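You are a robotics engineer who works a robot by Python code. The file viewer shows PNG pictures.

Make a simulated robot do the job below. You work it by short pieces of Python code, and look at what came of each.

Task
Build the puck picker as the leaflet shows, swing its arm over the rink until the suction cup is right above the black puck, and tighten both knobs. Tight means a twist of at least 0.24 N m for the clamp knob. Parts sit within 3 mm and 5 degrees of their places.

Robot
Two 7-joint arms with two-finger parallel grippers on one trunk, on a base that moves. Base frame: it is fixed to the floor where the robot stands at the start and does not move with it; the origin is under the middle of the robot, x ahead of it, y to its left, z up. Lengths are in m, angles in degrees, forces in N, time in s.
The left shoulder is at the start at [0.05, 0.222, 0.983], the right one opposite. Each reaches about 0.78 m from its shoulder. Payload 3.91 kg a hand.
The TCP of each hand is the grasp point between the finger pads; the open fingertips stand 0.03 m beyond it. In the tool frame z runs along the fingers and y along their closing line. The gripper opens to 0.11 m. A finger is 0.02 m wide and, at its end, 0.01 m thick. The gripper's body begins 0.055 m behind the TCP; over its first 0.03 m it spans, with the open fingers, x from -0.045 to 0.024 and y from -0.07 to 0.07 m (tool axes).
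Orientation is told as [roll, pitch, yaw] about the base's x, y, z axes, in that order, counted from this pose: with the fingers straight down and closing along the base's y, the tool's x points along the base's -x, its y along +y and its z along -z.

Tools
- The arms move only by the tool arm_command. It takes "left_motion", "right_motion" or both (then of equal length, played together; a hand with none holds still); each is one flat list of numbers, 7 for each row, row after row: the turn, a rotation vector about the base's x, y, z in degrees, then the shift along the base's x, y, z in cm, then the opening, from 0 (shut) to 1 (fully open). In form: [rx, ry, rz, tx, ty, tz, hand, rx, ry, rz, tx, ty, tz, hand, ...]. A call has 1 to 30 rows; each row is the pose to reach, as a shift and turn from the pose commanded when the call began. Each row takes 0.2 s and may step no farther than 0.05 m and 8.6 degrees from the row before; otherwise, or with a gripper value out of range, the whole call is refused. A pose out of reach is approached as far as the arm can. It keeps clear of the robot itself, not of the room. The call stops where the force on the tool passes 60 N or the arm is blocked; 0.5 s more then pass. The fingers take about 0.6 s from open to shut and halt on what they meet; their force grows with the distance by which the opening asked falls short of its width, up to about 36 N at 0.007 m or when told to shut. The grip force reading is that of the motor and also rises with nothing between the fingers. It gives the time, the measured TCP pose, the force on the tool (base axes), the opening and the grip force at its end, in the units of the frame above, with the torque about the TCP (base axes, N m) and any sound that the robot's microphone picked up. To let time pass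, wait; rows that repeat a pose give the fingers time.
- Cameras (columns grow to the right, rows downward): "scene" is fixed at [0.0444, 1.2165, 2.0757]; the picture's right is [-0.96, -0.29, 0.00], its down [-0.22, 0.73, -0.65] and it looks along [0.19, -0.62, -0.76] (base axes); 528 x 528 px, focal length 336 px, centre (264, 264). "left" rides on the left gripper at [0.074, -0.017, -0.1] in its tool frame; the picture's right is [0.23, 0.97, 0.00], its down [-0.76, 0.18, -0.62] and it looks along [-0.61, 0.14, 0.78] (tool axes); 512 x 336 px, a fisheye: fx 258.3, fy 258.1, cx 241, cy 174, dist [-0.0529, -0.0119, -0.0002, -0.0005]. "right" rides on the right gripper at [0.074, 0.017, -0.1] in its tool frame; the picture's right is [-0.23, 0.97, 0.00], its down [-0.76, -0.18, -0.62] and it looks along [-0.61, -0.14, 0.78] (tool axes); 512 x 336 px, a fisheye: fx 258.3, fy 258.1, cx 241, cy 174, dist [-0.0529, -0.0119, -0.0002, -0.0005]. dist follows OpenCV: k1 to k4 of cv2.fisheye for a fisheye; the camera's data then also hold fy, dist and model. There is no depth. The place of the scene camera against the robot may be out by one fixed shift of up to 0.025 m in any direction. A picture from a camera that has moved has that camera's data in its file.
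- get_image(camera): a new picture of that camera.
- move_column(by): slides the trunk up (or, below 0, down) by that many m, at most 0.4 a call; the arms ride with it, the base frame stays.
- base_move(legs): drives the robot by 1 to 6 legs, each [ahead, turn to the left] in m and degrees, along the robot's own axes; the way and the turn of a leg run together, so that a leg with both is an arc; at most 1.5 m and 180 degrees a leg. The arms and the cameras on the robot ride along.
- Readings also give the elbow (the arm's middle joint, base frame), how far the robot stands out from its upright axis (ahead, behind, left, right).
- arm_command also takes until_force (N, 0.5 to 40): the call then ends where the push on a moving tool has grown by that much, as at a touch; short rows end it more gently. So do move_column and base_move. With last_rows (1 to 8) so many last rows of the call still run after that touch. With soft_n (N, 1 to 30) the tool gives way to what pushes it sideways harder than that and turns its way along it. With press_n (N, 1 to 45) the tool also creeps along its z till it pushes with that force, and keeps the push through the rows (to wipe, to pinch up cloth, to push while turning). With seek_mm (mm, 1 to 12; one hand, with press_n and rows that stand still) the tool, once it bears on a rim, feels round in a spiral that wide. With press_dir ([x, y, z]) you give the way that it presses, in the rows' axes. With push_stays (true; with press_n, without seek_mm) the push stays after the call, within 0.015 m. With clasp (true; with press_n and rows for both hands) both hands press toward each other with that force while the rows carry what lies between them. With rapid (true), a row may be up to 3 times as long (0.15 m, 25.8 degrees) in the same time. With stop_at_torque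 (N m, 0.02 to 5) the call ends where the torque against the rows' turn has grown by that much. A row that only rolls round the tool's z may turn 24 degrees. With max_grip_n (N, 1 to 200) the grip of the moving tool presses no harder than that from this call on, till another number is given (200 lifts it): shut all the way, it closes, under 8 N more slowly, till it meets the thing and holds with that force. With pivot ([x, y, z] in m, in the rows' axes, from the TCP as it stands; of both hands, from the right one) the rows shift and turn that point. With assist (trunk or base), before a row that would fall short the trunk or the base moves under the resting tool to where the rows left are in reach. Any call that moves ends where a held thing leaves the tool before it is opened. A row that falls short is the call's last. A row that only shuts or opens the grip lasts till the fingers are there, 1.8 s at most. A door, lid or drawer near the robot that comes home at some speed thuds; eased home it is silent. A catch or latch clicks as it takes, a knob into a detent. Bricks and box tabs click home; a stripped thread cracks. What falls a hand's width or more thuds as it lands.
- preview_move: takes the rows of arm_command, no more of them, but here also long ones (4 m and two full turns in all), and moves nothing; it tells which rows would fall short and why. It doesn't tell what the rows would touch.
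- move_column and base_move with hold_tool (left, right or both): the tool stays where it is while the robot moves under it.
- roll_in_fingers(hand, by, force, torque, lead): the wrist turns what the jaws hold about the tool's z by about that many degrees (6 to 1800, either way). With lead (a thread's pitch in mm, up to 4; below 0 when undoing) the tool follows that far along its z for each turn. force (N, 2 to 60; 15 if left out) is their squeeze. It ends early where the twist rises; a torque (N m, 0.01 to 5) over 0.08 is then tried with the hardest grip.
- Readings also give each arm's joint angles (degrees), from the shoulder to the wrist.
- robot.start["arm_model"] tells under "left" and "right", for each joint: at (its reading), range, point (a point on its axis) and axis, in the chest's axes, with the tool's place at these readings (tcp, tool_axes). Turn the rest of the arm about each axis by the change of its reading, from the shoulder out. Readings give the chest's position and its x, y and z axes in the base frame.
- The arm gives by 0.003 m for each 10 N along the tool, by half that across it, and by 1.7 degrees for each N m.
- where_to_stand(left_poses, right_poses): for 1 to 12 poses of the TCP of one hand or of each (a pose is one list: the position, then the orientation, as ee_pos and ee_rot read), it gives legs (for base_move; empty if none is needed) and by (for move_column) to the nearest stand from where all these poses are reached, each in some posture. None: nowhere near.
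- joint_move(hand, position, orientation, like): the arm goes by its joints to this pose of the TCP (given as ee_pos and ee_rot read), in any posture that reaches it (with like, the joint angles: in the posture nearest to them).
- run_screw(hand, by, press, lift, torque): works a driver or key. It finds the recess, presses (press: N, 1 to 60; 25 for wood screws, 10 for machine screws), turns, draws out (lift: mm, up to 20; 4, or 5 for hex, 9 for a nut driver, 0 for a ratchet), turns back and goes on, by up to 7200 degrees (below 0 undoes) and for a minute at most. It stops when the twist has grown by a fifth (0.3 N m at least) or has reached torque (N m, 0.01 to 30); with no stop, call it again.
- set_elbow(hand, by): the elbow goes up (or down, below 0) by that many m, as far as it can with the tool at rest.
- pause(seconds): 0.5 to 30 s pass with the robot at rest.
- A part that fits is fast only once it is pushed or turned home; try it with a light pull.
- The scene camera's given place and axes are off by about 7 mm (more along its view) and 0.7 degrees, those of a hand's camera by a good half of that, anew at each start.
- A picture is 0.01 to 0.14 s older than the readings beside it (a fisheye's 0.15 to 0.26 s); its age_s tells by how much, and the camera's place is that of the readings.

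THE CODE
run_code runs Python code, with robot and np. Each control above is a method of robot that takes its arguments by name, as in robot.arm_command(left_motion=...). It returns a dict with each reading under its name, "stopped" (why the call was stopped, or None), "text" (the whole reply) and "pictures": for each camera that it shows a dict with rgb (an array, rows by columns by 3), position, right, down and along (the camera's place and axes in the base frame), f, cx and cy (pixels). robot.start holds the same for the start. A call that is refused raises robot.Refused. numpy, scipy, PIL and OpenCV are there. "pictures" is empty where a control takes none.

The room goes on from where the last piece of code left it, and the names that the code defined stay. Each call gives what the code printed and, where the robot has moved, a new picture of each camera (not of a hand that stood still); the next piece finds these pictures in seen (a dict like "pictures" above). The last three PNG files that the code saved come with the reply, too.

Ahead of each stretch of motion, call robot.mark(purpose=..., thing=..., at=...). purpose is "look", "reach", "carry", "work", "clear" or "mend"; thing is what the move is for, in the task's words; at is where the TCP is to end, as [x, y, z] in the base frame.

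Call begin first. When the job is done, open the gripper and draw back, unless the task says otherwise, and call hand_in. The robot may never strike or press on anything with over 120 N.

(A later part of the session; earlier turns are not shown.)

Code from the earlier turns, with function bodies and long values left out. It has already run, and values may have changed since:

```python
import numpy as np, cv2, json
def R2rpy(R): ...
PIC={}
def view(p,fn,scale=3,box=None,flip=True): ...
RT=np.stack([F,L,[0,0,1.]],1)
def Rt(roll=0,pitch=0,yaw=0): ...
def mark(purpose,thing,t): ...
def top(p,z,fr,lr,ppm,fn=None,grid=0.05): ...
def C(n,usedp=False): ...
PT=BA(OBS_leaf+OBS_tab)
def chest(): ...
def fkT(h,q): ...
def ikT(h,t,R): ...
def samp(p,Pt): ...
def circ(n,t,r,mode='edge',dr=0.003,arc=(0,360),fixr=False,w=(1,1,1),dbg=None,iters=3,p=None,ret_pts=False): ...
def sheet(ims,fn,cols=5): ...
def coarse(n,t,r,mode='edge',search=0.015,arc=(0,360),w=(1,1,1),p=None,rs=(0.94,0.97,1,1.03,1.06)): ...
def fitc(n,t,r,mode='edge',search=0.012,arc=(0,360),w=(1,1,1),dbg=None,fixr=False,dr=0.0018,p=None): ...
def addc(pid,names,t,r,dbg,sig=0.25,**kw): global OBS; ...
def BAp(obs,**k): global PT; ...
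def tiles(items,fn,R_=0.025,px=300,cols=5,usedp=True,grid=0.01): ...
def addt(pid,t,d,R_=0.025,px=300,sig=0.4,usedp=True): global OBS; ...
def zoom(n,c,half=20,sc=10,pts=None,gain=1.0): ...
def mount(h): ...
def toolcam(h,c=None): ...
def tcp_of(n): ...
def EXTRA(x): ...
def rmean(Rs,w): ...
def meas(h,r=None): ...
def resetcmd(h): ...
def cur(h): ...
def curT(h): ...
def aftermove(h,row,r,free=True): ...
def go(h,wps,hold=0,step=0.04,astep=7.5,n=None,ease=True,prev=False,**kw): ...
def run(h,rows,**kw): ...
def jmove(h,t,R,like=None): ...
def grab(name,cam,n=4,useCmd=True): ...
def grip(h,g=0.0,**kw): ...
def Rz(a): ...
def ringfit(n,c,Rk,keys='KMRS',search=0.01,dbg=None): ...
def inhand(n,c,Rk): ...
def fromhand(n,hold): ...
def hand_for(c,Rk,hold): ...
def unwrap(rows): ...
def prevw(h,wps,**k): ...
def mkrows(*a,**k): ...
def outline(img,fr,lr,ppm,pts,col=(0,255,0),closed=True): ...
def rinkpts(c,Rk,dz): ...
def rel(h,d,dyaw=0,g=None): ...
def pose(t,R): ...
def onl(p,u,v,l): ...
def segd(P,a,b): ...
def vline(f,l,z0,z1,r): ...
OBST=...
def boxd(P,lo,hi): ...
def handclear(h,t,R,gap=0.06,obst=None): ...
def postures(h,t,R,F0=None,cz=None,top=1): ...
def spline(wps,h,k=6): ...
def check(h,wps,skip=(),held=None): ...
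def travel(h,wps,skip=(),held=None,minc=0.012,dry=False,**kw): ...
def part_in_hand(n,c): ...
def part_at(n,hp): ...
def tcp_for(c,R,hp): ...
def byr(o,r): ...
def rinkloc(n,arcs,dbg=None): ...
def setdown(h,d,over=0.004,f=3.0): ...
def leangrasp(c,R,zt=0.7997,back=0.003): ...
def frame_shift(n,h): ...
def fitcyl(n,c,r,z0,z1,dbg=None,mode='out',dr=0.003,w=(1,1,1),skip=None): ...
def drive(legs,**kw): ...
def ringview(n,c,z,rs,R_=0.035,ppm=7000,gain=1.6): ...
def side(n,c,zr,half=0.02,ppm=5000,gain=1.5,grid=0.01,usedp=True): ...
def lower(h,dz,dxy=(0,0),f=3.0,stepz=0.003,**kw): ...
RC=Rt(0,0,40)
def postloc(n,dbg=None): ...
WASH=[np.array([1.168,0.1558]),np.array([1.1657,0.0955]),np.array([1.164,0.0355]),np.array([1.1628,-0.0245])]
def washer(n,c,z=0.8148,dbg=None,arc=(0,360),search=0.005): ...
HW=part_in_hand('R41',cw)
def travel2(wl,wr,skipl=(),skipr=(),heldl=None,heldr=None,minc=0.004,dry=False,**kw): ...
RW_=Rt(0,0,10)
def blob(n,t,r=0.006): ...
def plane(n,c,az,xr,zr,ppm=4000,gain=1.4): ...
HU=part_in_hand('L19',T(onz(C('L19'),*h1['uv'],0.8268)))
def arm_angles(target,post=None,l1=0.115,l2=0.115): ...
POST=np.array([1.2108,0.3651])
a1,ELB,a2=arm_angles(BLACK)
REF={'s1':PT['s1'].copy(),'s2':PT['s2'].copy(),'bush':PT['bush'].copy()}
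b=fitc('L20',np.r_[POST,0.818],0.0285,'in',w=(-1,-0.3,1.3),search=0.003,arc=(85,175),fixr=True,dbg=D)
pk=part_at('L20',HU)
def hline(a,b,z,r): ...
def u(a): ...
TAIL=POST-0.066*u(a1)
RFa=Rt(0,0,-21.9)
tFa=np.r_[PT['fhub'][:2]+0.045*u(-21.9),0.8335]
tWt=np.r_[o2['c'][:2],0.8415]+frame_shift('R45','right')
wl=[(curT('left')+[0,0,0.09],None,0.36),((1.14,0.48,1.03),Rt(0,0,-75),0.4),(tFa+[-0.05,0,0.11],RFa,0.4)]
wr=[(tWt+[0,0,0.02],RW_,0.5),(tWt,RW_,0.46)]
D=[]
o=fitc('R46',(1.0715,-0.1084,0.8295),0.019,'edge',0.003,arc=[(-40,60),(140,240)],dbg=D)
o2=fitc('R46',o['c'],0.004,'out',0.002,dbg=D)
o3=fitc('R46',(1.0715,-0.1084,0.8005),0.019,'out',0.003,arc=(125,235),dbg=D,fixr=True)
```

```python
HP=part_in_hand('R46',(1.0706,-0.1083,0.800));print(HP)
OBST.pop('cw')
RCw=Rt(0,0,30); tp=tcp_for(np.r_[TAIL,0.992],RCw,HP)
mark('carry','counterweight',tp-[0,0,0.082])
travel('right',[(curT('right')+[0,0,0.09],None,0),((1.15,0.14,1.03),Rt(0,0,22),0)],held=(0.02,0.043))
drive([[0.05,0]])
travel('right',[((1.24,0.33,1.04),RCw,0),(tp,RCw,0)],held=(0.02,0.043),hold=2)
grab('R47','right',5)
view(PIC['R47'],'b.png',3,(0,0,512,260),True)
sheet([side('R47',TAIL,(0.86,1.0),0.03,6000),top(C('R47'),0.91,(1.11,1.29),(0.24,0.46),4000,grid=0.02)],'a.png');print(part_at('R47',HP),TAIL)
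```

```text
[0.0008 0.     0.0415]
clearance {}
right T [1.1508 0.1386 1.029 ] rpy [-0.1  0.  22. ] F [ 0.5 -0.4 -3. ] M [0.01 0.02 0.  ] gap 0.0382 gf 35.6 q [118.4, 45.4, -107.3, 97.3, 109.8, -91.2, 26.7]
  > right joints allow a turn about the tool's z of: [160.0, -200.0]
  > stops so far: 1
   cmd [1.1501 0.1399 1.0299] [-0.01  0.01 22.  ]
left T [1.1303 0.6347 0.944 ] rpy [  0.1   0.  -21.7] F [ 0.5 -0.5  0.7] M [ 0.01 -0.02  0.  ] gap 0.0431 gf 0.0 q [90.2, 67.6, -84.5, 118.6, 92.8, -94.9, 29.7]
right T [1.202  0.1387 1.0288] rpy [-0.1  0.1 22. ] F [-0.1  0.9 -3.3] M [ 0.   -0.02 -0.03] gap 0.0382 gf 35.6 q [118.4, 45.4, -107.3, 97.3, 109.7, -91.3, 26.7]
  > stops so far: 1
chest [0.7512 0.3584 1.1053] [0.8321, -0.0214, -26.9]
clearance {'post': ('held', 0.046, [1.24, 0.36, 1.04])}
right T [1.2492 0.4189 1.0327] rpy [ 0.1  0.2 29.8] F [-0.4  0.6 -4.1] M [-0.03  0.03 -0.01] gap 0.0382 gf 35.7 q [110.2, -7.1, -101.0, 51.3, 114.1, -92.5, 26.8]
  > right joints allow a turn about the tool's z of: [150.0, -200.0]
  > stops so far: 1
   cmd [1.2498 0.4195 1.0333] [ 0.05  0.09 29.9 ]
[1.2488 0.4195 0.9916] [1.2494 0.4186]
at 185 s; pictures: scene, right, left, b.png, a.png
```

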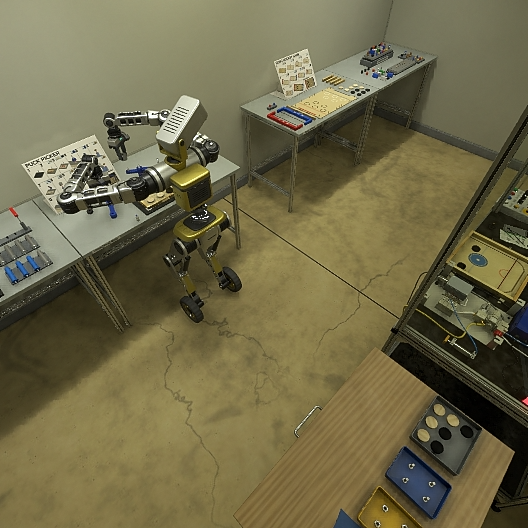

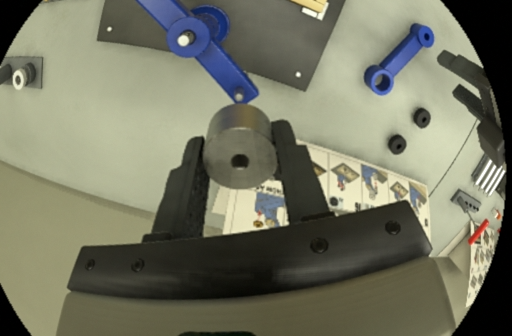

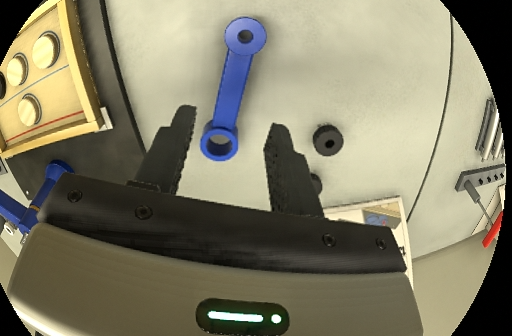

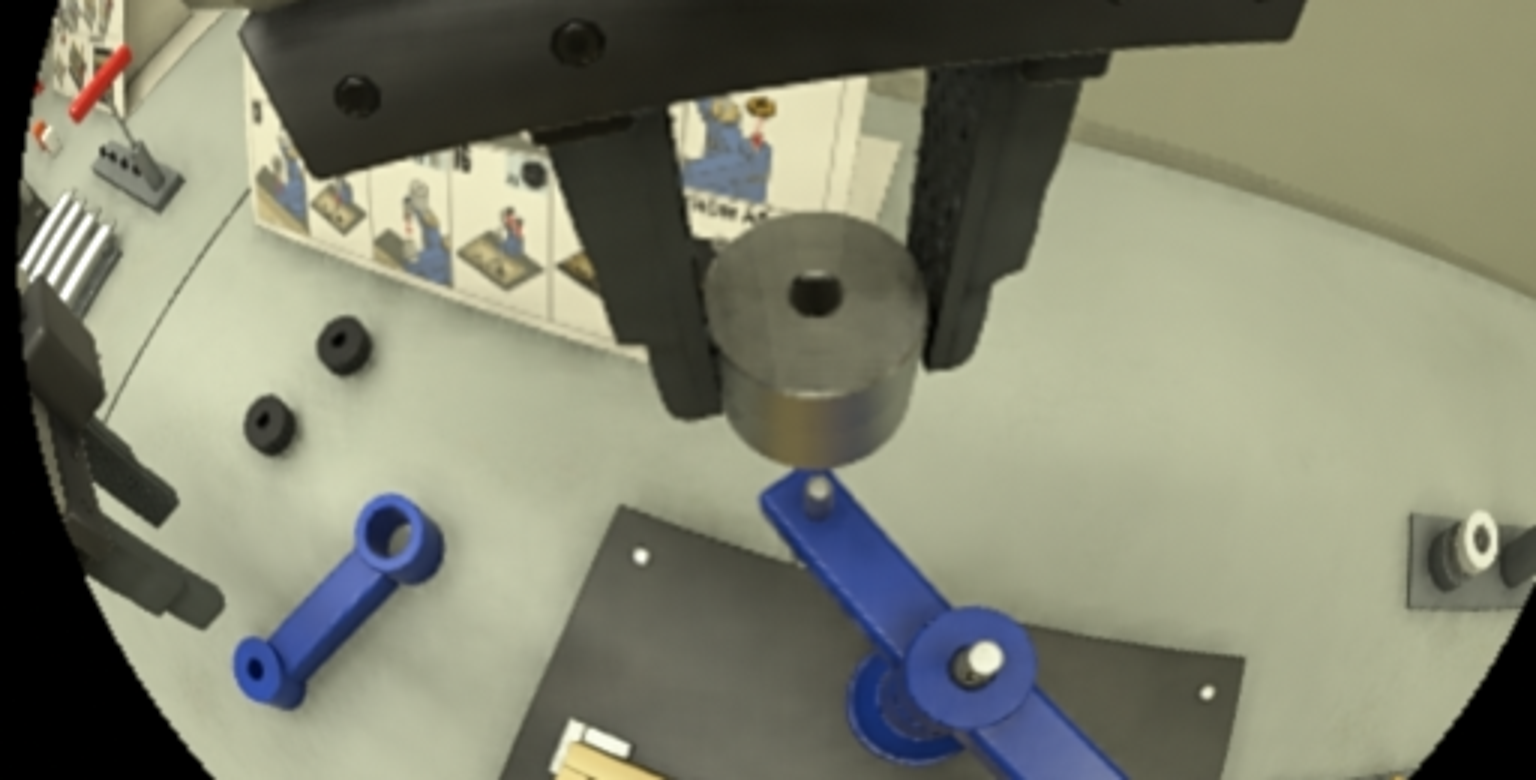

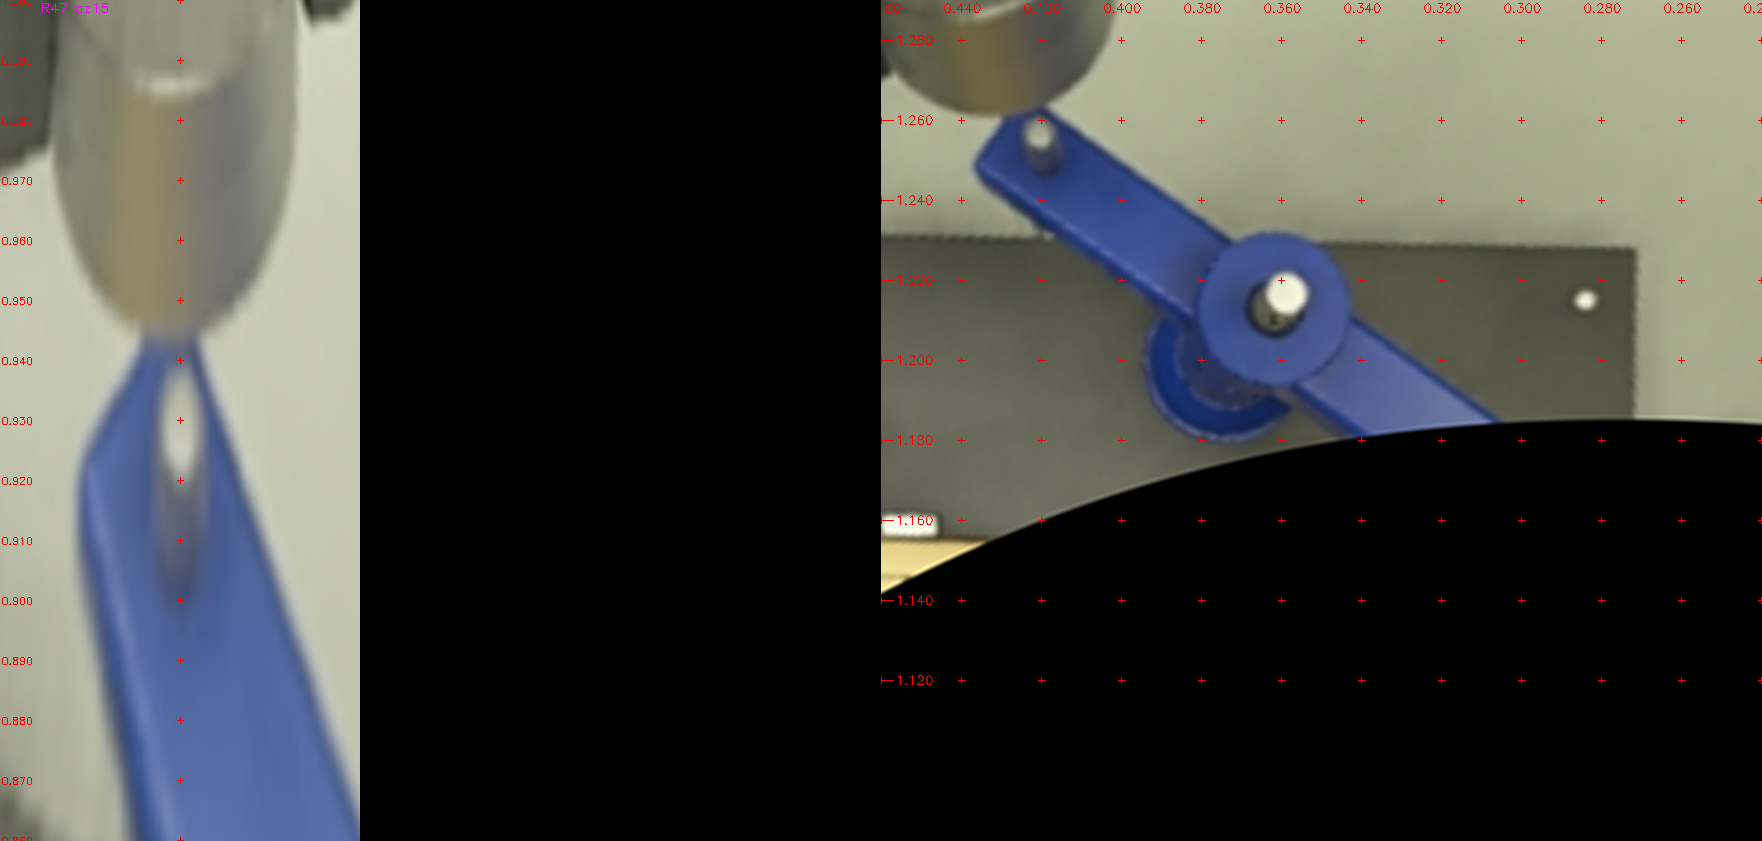

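```python
go('right',[rel('right',(0.0005,-0.0007,-0.052))],step=0.02)
lower('right',0.034,f=5,stepz=0.003)
grab('R48','right',4);print(part_at('R48',HP))
```

```text
right T [1.2498 0.4182 0.9799] rpy [ 0.2  0.1 30.3] F [-1.1  0.3 -2.8] M [-0.    0.02 -0.02] gap 0.0382 gf 35.6 q [105.7, -5.7, -103.9, 55.9, 111.7, -86.5, 28.4]
  > right joints allow a turn about the tool's z of: [150.0, -200.0]
  > stops so far: 1
   cmd [1.2504 0.4189 0.9809] [ 0.09  0.1  29.99]
STOPPED: stopped in row 12 (right hand): the force on the tool changed by as much as was asked; the commanded pose now lies on the row's line, as far along as the tool got
right T [1.2495 0.4192 0.9548] rpy [ 0.2  0.1 30.3] F [ 0.1 -0.8 -1.5] M [ 0.01 -0.05  0.01] gap 0.0377 gf 35.7 q [102.9, -5.3, -104.6, 57.2, 109.5, -84.1, 29.4]
  > right joints allow a turn about the tool's z of: [150.0, -200.0]
  > stops so far: 1
  > stopped in row 12 (right hand): the force on the tool changed by as much as was asked; the commanded pose now lies on the row's line, as far along as the tool got
   cmd [1.2496 0.4194 0.9549] [ 0.18  0.09 30.16]
[1.2489 0.419  0.9134]
at 190 s; pictures: scene, right
```

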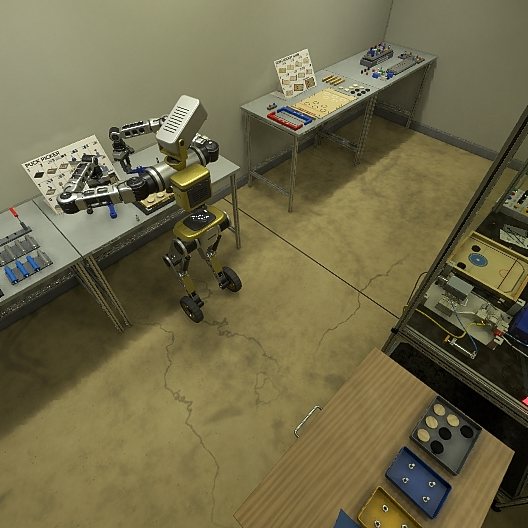

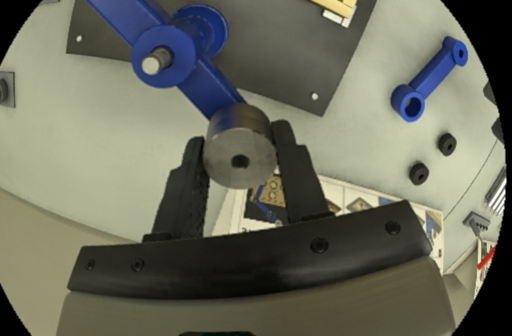

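```python
OBST['cwt']=vline(*TAIL,0.912,0.925,0.0195)
def fetch_washer(i,name,R,first=None):
    global HW
    tw=np.r_[WASH[i],0.8398]
    mark('reach','washer',tw)
    travel('right',first+[(tw+[0,0.005,0.075],R,0.42),(tw+[0,0,0.014],R,0.42)],minc=0.002,hold=2)
    grab(name+'a','right',3)
    o=washer(name+'a',WASH[i],0.8155); cam=o['cam']; cb=byr(o,0.0158); c0=(o['c']*2+cb)/3
    tw=np.r_[c0[:2],c0[2]-0.0055+0.030]+frame_shift(name+'a','right')
    go('right',[(tw,R,0.36)],n=3)
    grip('right',0)
    grab(name+'b','right',3)
    az=R2rpy(RT.T@R)[2]; D=[]; o=washer(name+'b',c0,c0[2],D,arc=[(az-50,az+50),(az+135,az+225)]); sheet(D,'c.png')
    HW=part_in_hand(name+'b',o['c']); print('HW',HW)
t=curT('right')
mark('clear','counterweight',t+[0,0,0.07])
grip('right',0.46)
fetch_washer(1,'R49',RC,[(t+[0,0,0.07],None,0.46),((1.22,0.20,1.025),RC,0.42)])
```

```text
right T [1.2495 0.4191 0.9548] rpy [ 0.2  0.1 30.3] F [ 0.3 -0.1 -1.1] M [-0.01 -0.02  0.  ] gap 0.0508 gf 0.0 q [102.9, -5.3, -104.6, 57.2, 109.5, -84.1, 29.3]
  > right joints allow a turn about the tool's z of: [150.0, -200.0]
  > stops so far: 1
   cmd [1.25   0.4191 0.9549] [ 0.12  0.1  30.05]
clearance {'post': ('fing', 0.044, [1.25, 0.42, 0.96]), 'uarm': ('fing', 0.019, [1.25, 0.42, 0.96]), 'epin': ('fing', 0.048, [1.23, 0.24, 1.02]), 'cwt': ('fing', 0.007, [1.25, 0.42, 0.96])}
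right T [1.1648 0.0945 0.852 ] rpy [-0.2  0.  40. ] F [0.5 0.6 0.2] M [-0.04 -0.01  0.  ] gap 0.0464 gf 0.1 q [100.2, 56.9, -115.3, 109.2, 89.7, -72.5, 10.9]
  > right joints allow a turn about the tool's z of: [160.0, -180.0]
  > stops so far: 1
   cmd [1.1656 0.0954 0.8536] [-0.03  0.   39.98]
  washer [1.1662 0.0962 0.8155] 0.016
right T [1.1658 0.0958 0.8404] rpy [-0.1  0.  40. ] F [0.4 0.4 0. ] M [0.01 0.02 0.01] gap 0.0392 gf 0.1 q [98.5, 56.2, -115.6, 108.4, 88.5, -70.9, 11.1]
  > right joints allow a turn about the tool's z of: [160.0, -180.0]
  > stops so far: 1
   cmd [1.1663 0.0961 0.8409] [-0.01  0.01 40.  ]
right T [1.1659 0.0957 0.8401] rpy [-0.2  0.  40. ] F [-0.9 -0.7  0.3] M [ 0.01 -0.03 -0.01] gap 0.0304 gf 36.2 q [98.4, 56.2, -115.6, 108.3, 88.5, -70.9, 11.1]
  > right joints allow a turn about the tool's z of: [160.0, -180.0]
  > stops so far: 1
   cmd [1.1663 0.0961 0.8407] [-0.04  0.01 40.  ]
  washer [1.1658 0.0956 0.8161] 0.0161
HW [ 0.0006 -0.      0.0241]
at 196 s; pictures: scene, right, c.png
```

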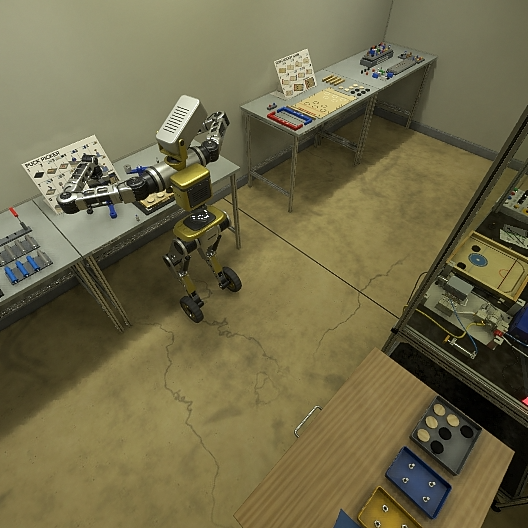

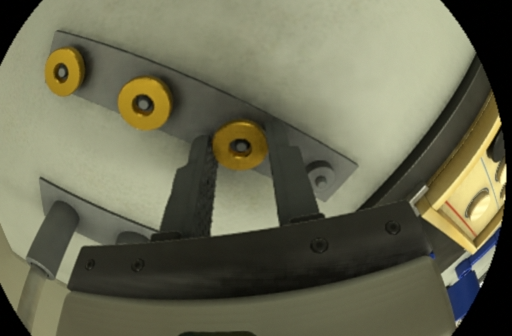

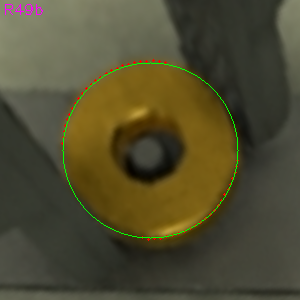

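```python
RW2=Rt(0,0,50); tp=tcp_for(np.r_[POST,0.988],RW2,HW)
mark('carry','washer',tp-[0,0,0.058])
travel('right',[(curT('right')+[0,0,0.06],None,0),((1.21,0.20,1.02),RW2,0),((1.215,0.32,1.03),RW2,0),(tp,None,0)],held=(0.016,0.031),hold=2)
grab('R50','right',5)
D=[];pk=part_at('R50',HW);print(pk)
a=fitc('R50',np.r_[POST,0.9246],0.018,'edge',search=0.004,arc=[(95,200),(275,350)],dbg=D);print('hub',a['c'],a['r'])
b=fitc('R50',np.r_[POST,0.9455],0.004,'edge',search=0.003,dbg=D,arc=(-50,130));print('stud',b['c'],b['r'])
D.append(side('R50',POST,(0.89,0.99),0.03,5000));sheet(D,'a.png');view(PIC['R50'],'b.png',3,(0,0,512,260),True)
```

```text
clearance {'post': ('held', 0.032, [1.21, 0.37, 1.01]), 'epin': ('fing', 0.038, [1.21, 0.25, 1.02])}
right T [1.2097 0.3643 1.0104] rpy [-0.2 -0.2 49.8] F [-0.  -0.4  0. ] M [-0.02  0.02  0.  ] gap 0.0304 gf 36.3 q [110.3, 8.9, -99.9, 78.5, 110.7, -87.6, 17.2]
  > right joints allow a turn about the tool's z of: [180.0, -190.0]
  > stops so far: 1
   cmd [1.211  0.3655 1.0119] [-0.04 -0.03 49.98]
[1.2101 0.365  0.9873]
hub [1.2112 0.3648 0.9246] 0.01804029361878093
stud [1.21   0.3635 0.9455] 0.004505661626378065
at 198 s; pictures: scene, right, a.png, b.png
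```

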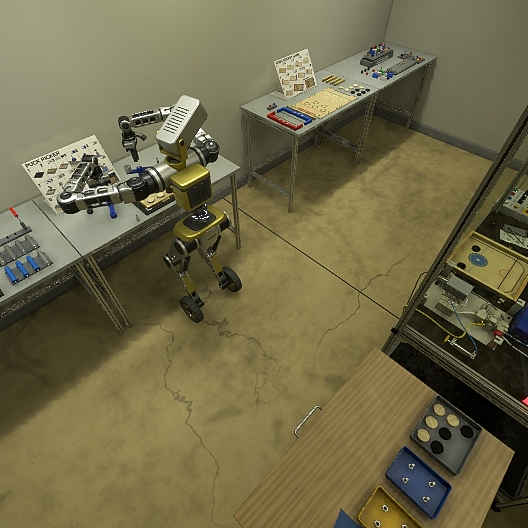

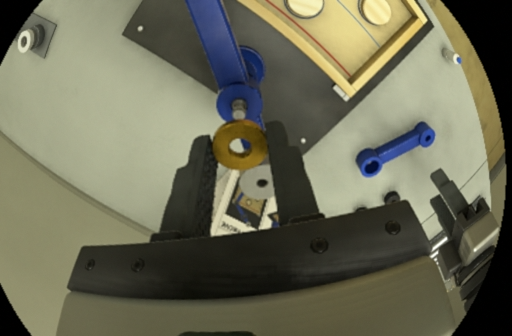

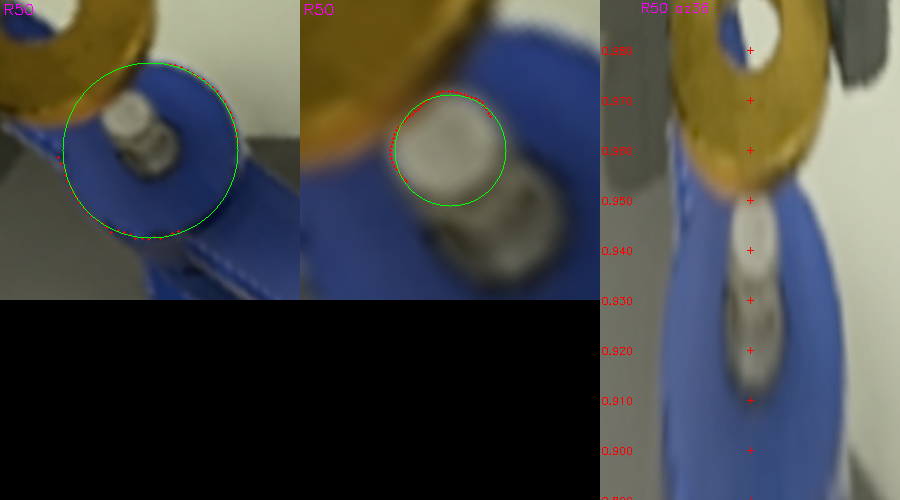

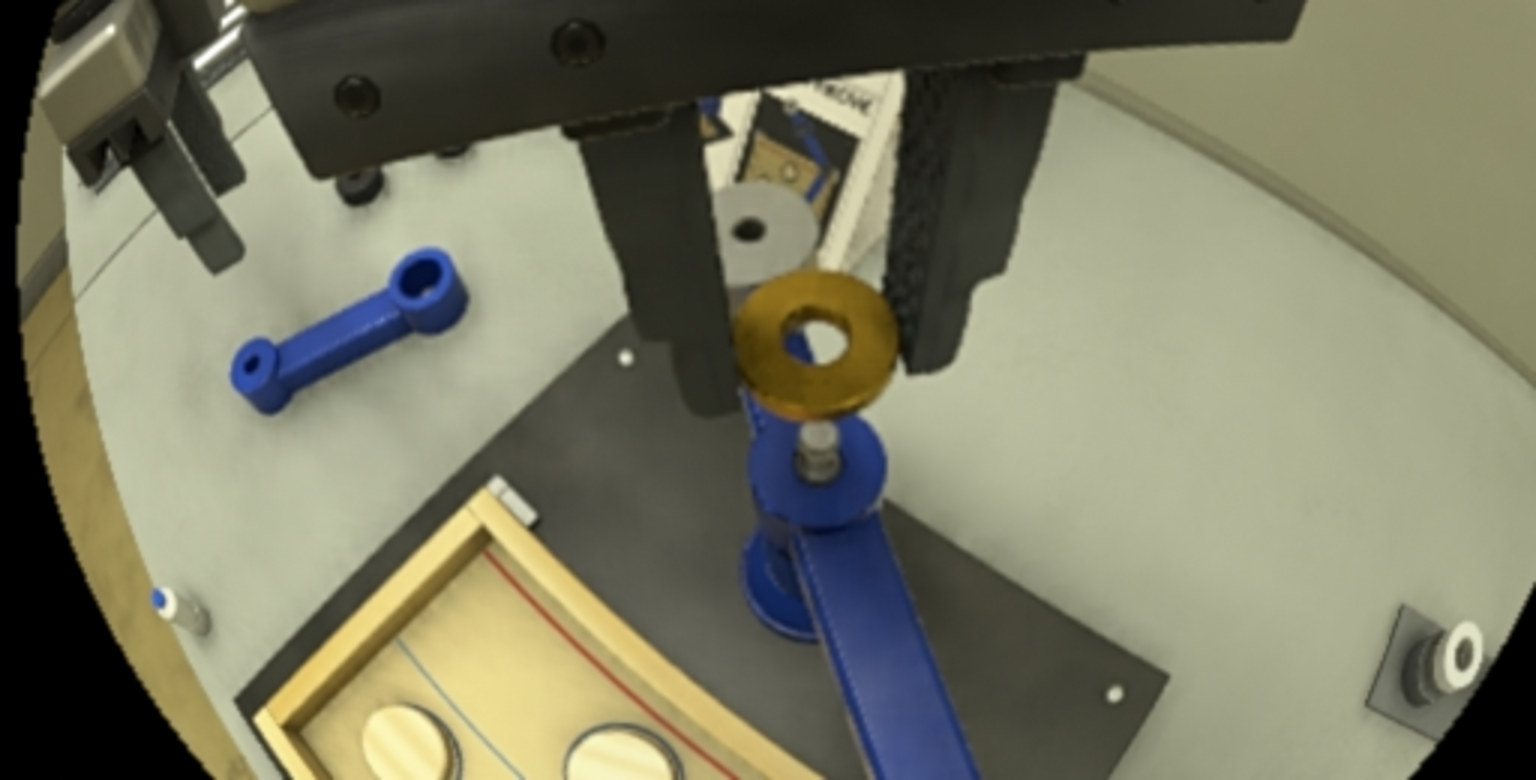

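```python
go('right',[rel('right',(0.0007,-0.0006,-0.033))],step=0.02)
lower('right',0.029,f=5,stepz=0.003)
grab('R51','right',3);print(part_at('R51',HW))
```

```text
right T [1.2102 0.3644 0.9783] rpy [-0.2 -0.2 49.8] F [-0.9  0.1  0.5] M [-0.01 -0.02  0.  ] gap 0.0304 gf 36.2 q [107.6, 9.2, -102.5, 80.2, 108.6, -83.7, 17.9]
  > right joints allow a turn about the tool's z of: [180.0, -190.0]
  > stops so far: 1
   cmd [1.2115 0.3649 0.9789] [-0.06 -0.06 49.96]
STOPPED: stopped in row 9 (right hand): the force on the tool changed by as much as was asked; the commanded pose now lies on the row's line, as far along as the tool got
right T [1.2118 0.3643 0.9584] rpy [-0.3 -0.1 50.1] F [0.4 0.2 1.2] M [0.01 0.03 0.  ] gap 0.0304 gf 35.6 q [105.5, 9.2, -103.3, 80.9, 106.7, -82.0, 18.5]
  > right joints allow a turn about the tool's z of: [160.0, -190.0]
  > stops so far: 1
  > stopped in row 9 (right hand): the force on the tool changed by as much as was asked; the commanded pose now lies on the row's line, as far along as the tool got
   cmd [1.2115 0.3651 0.9586] [-0.22 -0.14 50.04]
[1.2112 0.3646 0.9345]
at 202 s; pictures: scene, right
```

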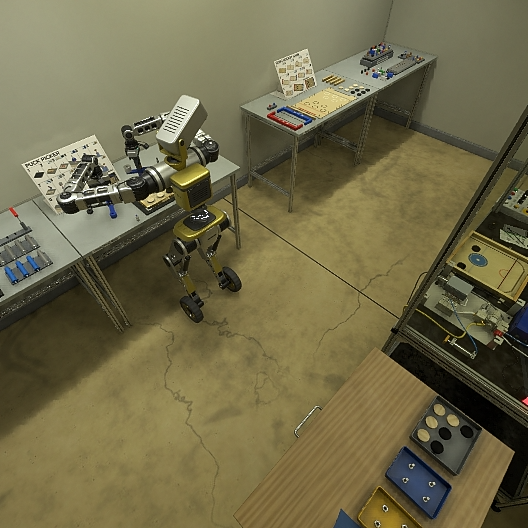

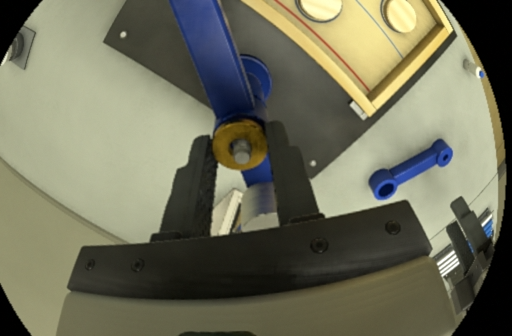

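```python
grab('R51','right',6);pk=part_at('R51',HW);D=[]
b=fitc('R51',np.r_[POST,0.9435],0.0045,'edge',search=0.003,dbg=D);print('stud',b['c'],b['r'])
o=washer('R51',pk,pk[2],D,arc=[(0,100),(185,275)],search=0.002)
print('s',blob('R51',REF['s1'])[0]-REF['s1'],blob('R51',REF['s2'])[0]-REF['s2'])
D.append(side('R51',POST,(0.89,0.97),0.025,9000));sheet(D,'a.png')
grab('L22','left',3)
```

```text
stud [1.2114 0.3662 0.9435] 0.004017468964824143
  washer [1.2103 0.3644 0.9345] 0.0168
s [ 0.001  -0.0002  0.    ] [0.0004 0.0008 0.    ]
at 202 s; pictures: a.png
```

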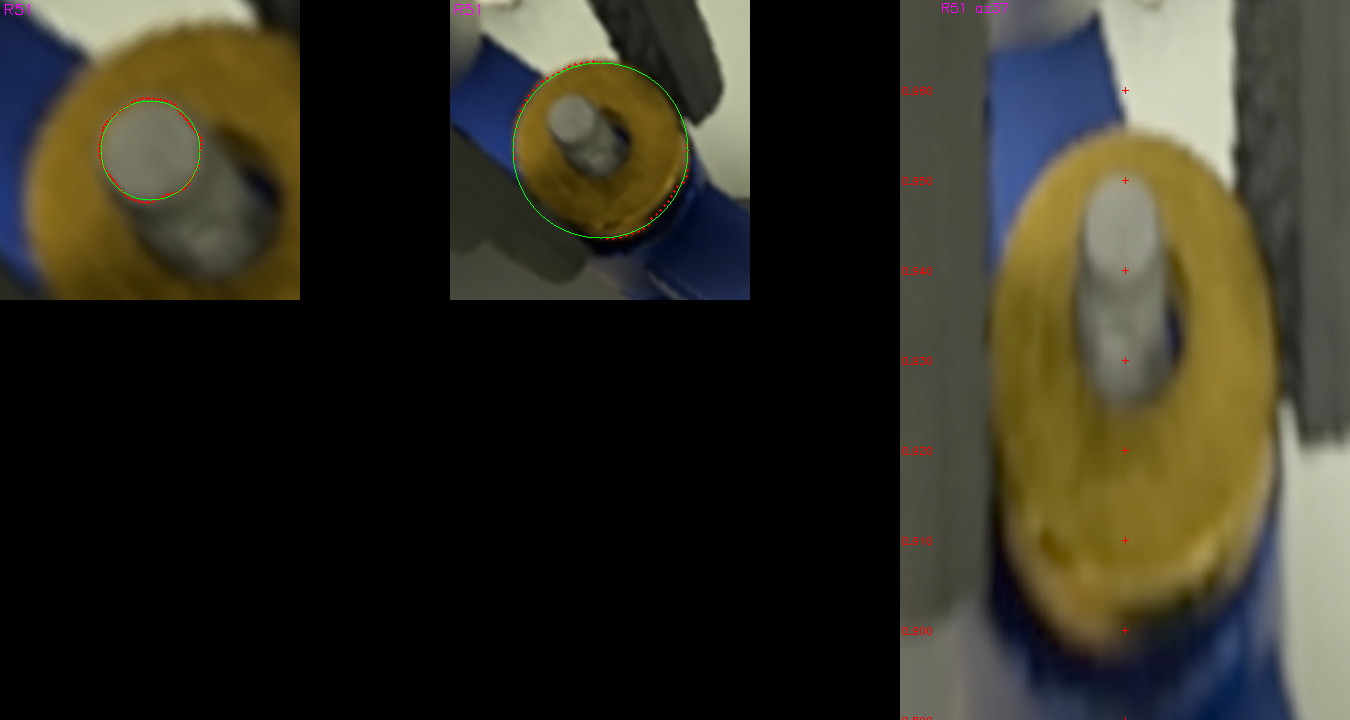

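```python
go('right',[rel('right',(-0.0007,0.001,0.0003))],n=2)
lower('right',0.008,f=5,stepz=0.002)
grab('R52','right',5);print(part_at('R52',HW))
sheet([side('R52',POST,(0.89,0.97),0.025,9000)],'a.png')
```

```text
right T [1.2111 0.3635 0.9578] rpy [-0.1 -0.3 49.9] F [ 0.5 -0.7  0.1] M [0.05 0.   0.  ] gap 0.0304 gf 35.7 q [105.5, 9.2, -103.3, 80.9, 106.7, -82.1, 18.6]
  > right joints allow a turn about the tool's z of: [160.0, -190.0]
  > stops so far: 1
   cmd [1.2109 0.3656 0.9587] [-0.1  -0.1  49.96]
STOPPED: stopped in row 3 (right hand): the force on the tool changed by as much as was asked; the commanded pose now lies on the row's line, as far along as the tool got
right T [1.2108 0.3638 0.9578] rpy [-0.3 -0.2 50. ] F [ 0.  -0.3  1.2] M [ 0.01 -0.   -0.02] gap 0.0304 gf 36.5 q [105.4, 9.2, -103.1, 81.0, 106.6, -82.1, 18.7]
  > right joints allow a turn about the tool's z of: [160.0, -190.0]
  > stops so far: 1
  > stopped in row 3 (right hand): the force on the tool changed by as much as was asked; the commanded pose now lies on the row's line, as far along as the tool got
   cmd [1.2111 0.3644 0.9578] [-0.26 -0.19 49.98]
[1.2108 0.3642 0.9336]
at 204 s; pictures: scene, a.png
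```

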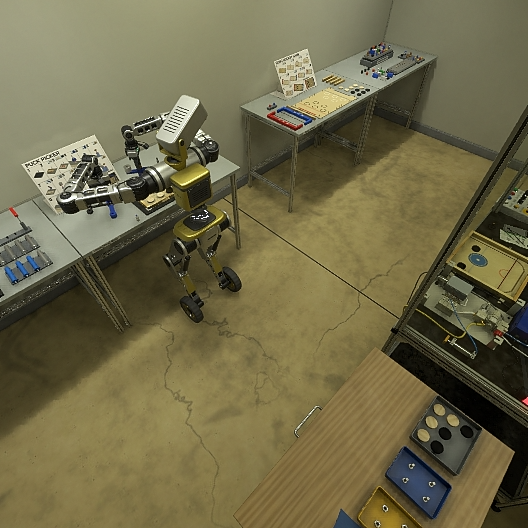

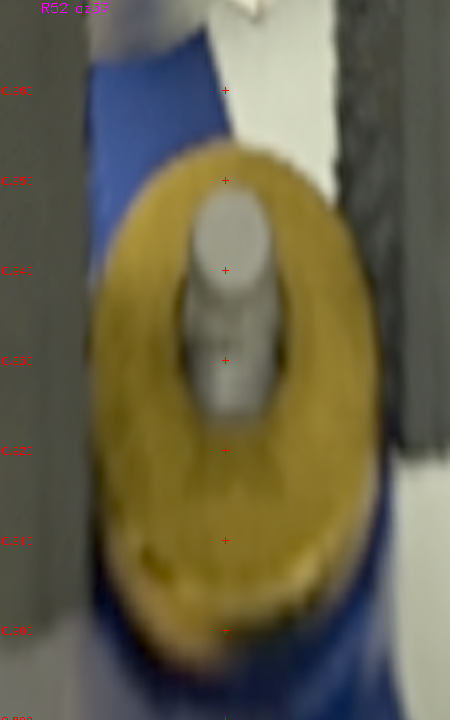

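```python
mark('clear','washer',curT('right')+[0,0,0.07])
grip('right',0.42)
grab('R53','right',6);D=[]
b=fitc('R53',np.r_[POST,0.9435],0.0042,'edge',search=0.003,dbg=D);print('stud',b['c'],b['r'])
o=washer('R53',POST,0.932,D,arc=(-70,140),search=0.004)
a=fitc('R53',np.r_[POST,0.9265],0.018,'edge',search=0.002,arc=[(115,170),(270,330)],dbg=D);print('hub',a['c'],a['r'])
D.append(side('R53',POST,(0.88,0.97),0.025,9000));sheet(D,'a.png')
```

```text
right T [1.2108 0.3638 0.9577] rpy [-0.3 -0.2 50. ] F [ 0.4 -0.8 -0.2] M [-0.02 -0.    0.  ] gap 0.0467 gf 0.1 q [105.4, 9.2, -103.1, 81.0, 106.6, -82.1, 18.7]
  > right joints allow a turn about the tool's z of: [160.0, -190.0]
  > stops so far: 1
   cmd [1.211  0.3649 0.9577] [-0.16 -0.14 49.97]
stud [1.2115 0.3647 0.9435] 0.00404267704298733
  washer [1.2107 0.3642 0.932 ] 0.01549
hub [1.2115 0.3635 0.9265] 0.016760432649105487
at 204 s; pictures: scene, right, a.png
```

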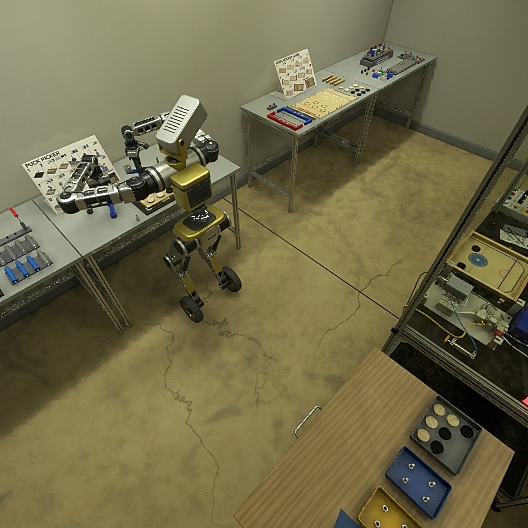

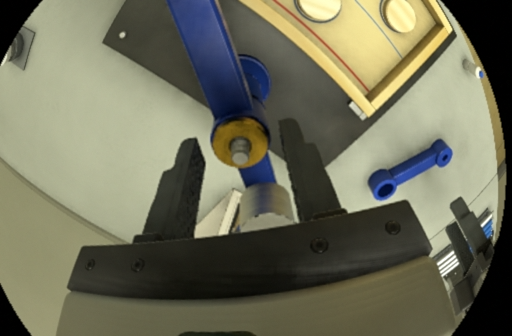

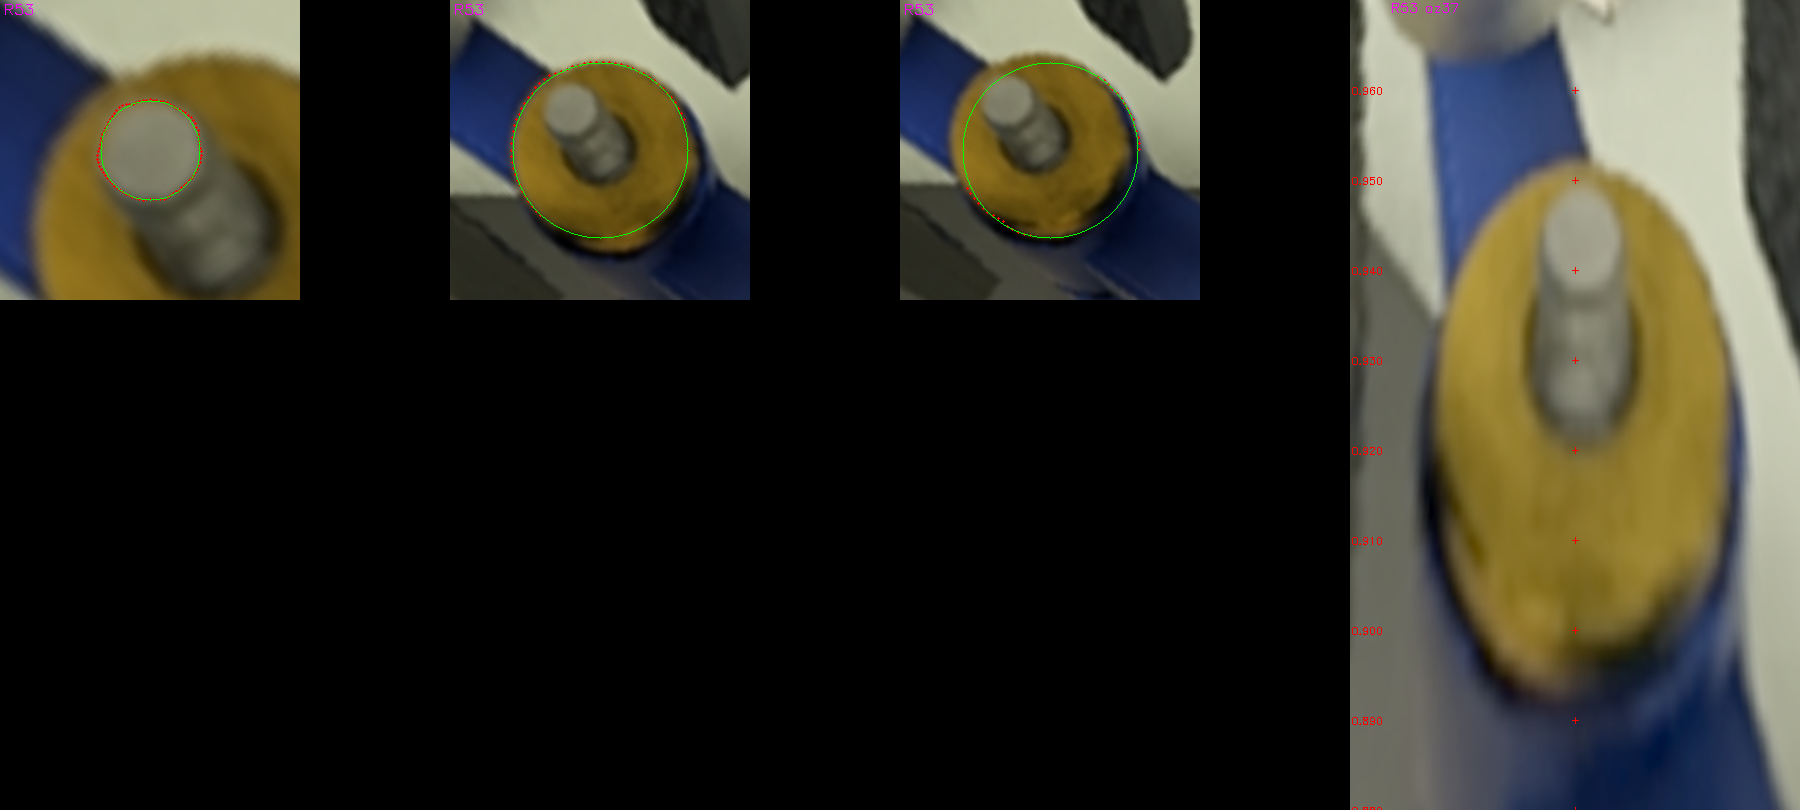

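```python
import inspect
def fetch_washer(i,name,R,first=None,depth=0.0048):
    global HW
    tw=np.r_[WASH[i],0.8405]
    mark('reach','washer',tw)
    travel('right',first+[(tw+[0,0.005,0.075],R,0.42),(tw+[0,0,0.014],R,0.42)],minc=0.002,hold=2)
    grab(name+'a','right',3)
    o=washer(name+'a',WASH[i],0.8155); cb=byr(o,0.0158); c0=(o['c']*2+cb)/3
    tw=np.r_[c0[:2],c0[2]-depth+0.030]+frame_shift(name+'a','right')
    go('right',[(tw,R,0.36)],n=3)
    grip('right',0)
    grab(name+'b','right',3)
    az=R2rpy(RT.T@R)[2]; D=[]; o=washer(name+'b',c0,c0[2],D,arc=[(az-50,az+50),(az+135,az+225)]); sheet(D,'c.png')
    HW=part_in_hand(name+'b',o['c']); print('HW',HW)
t=curT('right')
fetch_washer(2,'R54',RC,[(t+[0,0,0.07],None,0.42),((1.205,0.20,1.03),RC,0.42)])
tp=tcp_for(np.r_[ELB,1.018],RW2,HW)
mark('carry','washer',tp-[0,0,0.087])
travel('right',[(curT('right')+[0,0,0.06],None,0),((1.15,0.18,1.05),RW2,0),(tp+[0,-0.01,0.01],RW2,0),(tp,None,0)],held=(0.016,0.031),hold=2)
grab('R55','right',5)
D=[];pk=part_at('R55',HW);print(pk)
a=fitc('R55',np.r_[ELB,0.9255],0.018,'edge',search=0.006,arc=(110,340),dbg=D);print('hub',a['c'],a['r'])
b=fitc('R55',np.r_[ELB,0.974],0.004,'in',search=0.006,dbg=D);print('stud',b['c'],b['r'])
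D.append(side('R55',ELB,(0.89,1.02),0.03,5000));sheet(D,'a.png');view(PIC['R55'],'b.png',3,(0,0,512,260),True)
```

```text
clearance {'post': ('fing', 0.018, [1.21, 0.36, 0.97]), 'stack': ('fing', 0.043, [1.21, 0.36, 0.97]), 'uarm': ('fing', 0.024, [1.21, 0.36, 0.97]), 'epin': ('fing', 0.034, [1.21, 0.25, 1.03]), 'cwt': ('fing', 0.039, [1.21, 0.36, 0.97])}
right T [1.1649 0.0363 0.8543] rpy [ 0.2 -0.1 39.9] F [-0.1  0.2  0.3] M [ 0.    0.   -0.03] gap 0.0467 gf 0.2 q [98.9, 65.3, -113.3, 106.4, 89.6, -74.3, 0.1]
  > right joints allow a turn about the tool's z of: [170.0, -170.0]
  > stops so far: 1
   cmd [1.164  0.0357 0.8544] [ 0.04 -0.02 39.98]
  washer [1.1636 0.0358 0.8155] 0.01591
right T [1.1624 0.0356 0.8411] rpy [ 0.1 -0.1 39.9] F [ 0.8  0.5 -0.3] M [ 0.   -0.02 -0.02] gap 0.0396 gf 0.1 q [97.2, 65.1, -113.7, 105.9, 88.4, -72.6, 0.2]
  > right joints allow a turn about the tool's z of: [170.0, -170.0]
  > stops so far: 1
   cmd [1.1634 0.0352 0.8412] [ 0.02 -0.03 39.99]
right T [1.1624 0.0356 0.8411] rpy [ 0.1 -0.1 39.9] F [-0.9  0.1  0.7] M [-0.    0.04  0.  ] gap 0.0306 gf 35.4 q [97.2, 65.1, -113.7, 105.9, 88.4, -72.6, 0.2]
  > right joints allow a turn about the tool's z of: [170.0, -170.0]
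  > stops so far: 1
   cmd [1.1634 0.0352 0.8412] [ 0.04 -0.05 39.98]
  washer [1.1637 0.0359 0.8158] 0.01602
HW [-0.0005  0.0002  0.0256]
clearance {'epin': ('held', 0.037, [1.14, 0.27, 1.04])}
right T [1.1424 0.2713 1.0446] rpy [ 0.   0.2 50.1] F [ 0.3  1.7 -1. ] M [0.03 0.04 0.  ] gap 0.0306 gf 35.3 q [117.6, 29.9, -98.9, 104.4, 114.5, -89.6, 22.1]
  > right joints allow a turn about the tool's z of: [180.0, -200.0]
  > stops so far: 1
   cmd [1.1433 0.2714 1.0437] [ 0.    0.04 50.01]
[1.1436 0.2719 1.0187]
hub [1.1373 0.2663 0.9255] 0.016026664273137464
stud [1.1448 0.2735 0.974 ] 0.002860315541093226
at 212 s; pictures: scene, right, c.png, a.png, b.png
```

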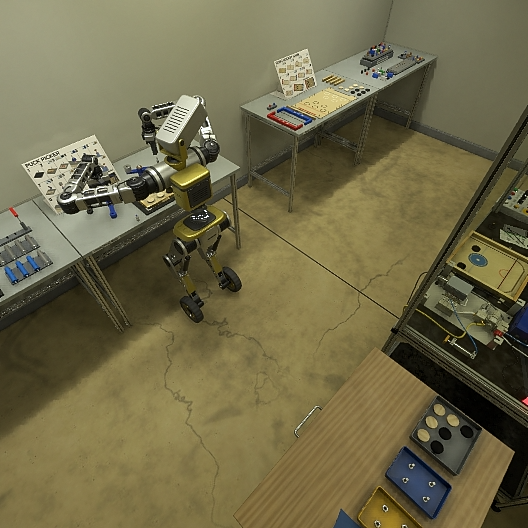

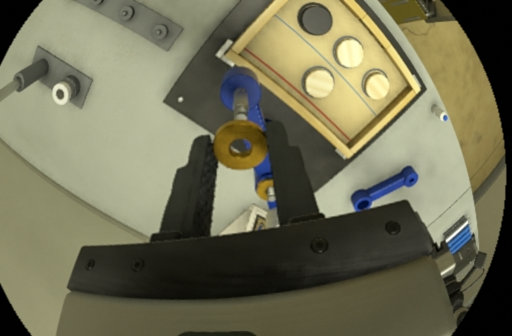

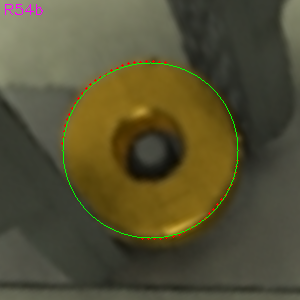

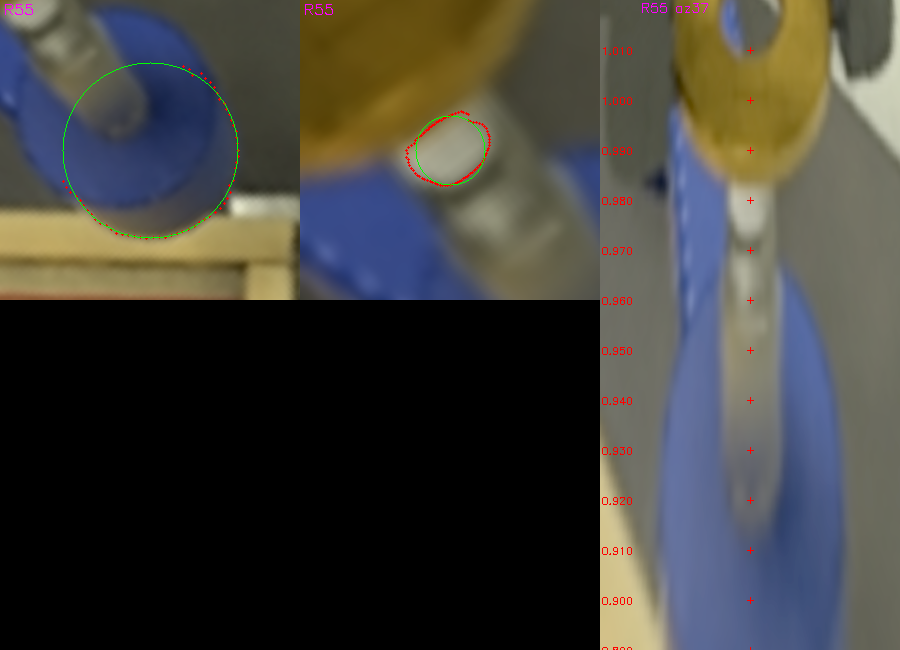

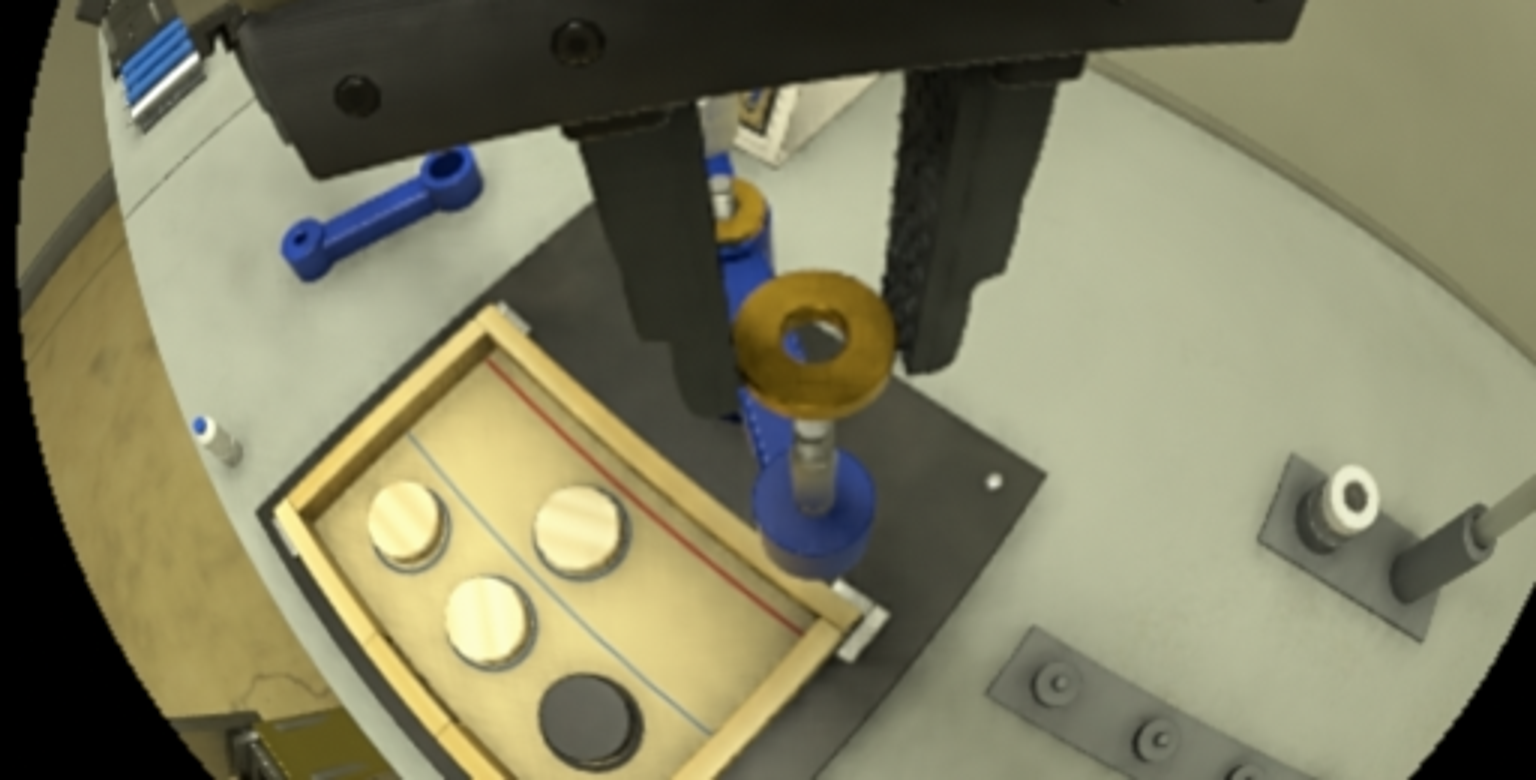

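```python
go('right',[rel('right',(0.0007,0.0003,-0.033))],step=0.02)
lower('right',0.058,f=4,stepz=0.004)
grab('R56','right',4);print(part_at('R56',HW))
sheet([side('R56',ELB,(0.89,1.0),0.025,8000)],'a.png')
```

```text
right T [1.143  0.2716 1.0109] rpy [ 0.   0.2 50.1] F [-0.1 -0.   0.7] M [-0.01 -0.03  0.01] gap 0.0306 gf 36.2 q [114.3, 30.2, -100.6, 106.7, 110.7, -86.3, 23.4]
  > right joints allow a turn about the tool's z of: [180.0, -200.0]
  > stops so far: 1
   cmd [1.1439 0.2719 1.0108] [ 0.01  0.07 50.02]
STOPPED: stopped in row 15 (right hand): the force on the tool changed by as much as was asked; the commanded pose now lies on the row's line, as far along as the tool got
right T [1.1429 0.2717 0.9583] rpy [ 0.   0.3 50.2] F [-1.6 -2.2  2.6] M [-0.04  0.04  0.05] gap 0.0306 gf 36.2 q [109.1, 30.1, -104.6, 109.1, 104.3, -80.6, 25.2]
  > right joints allow a turn about the tool's z of: [170.0, -200.0]
  > stops so far: 1
  > stopped in row 15 (right hand): the force on the tool changed by as much as was asked; the commanded pose now lies on the row's line, as far along as the tool got
   cmd [1.1434 0.2722 0.9584] [ 0.01  0.31 50.16]
[1.1436 0.2725 0.9328]
at 217 s; pictures: scene, right, a.png
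```

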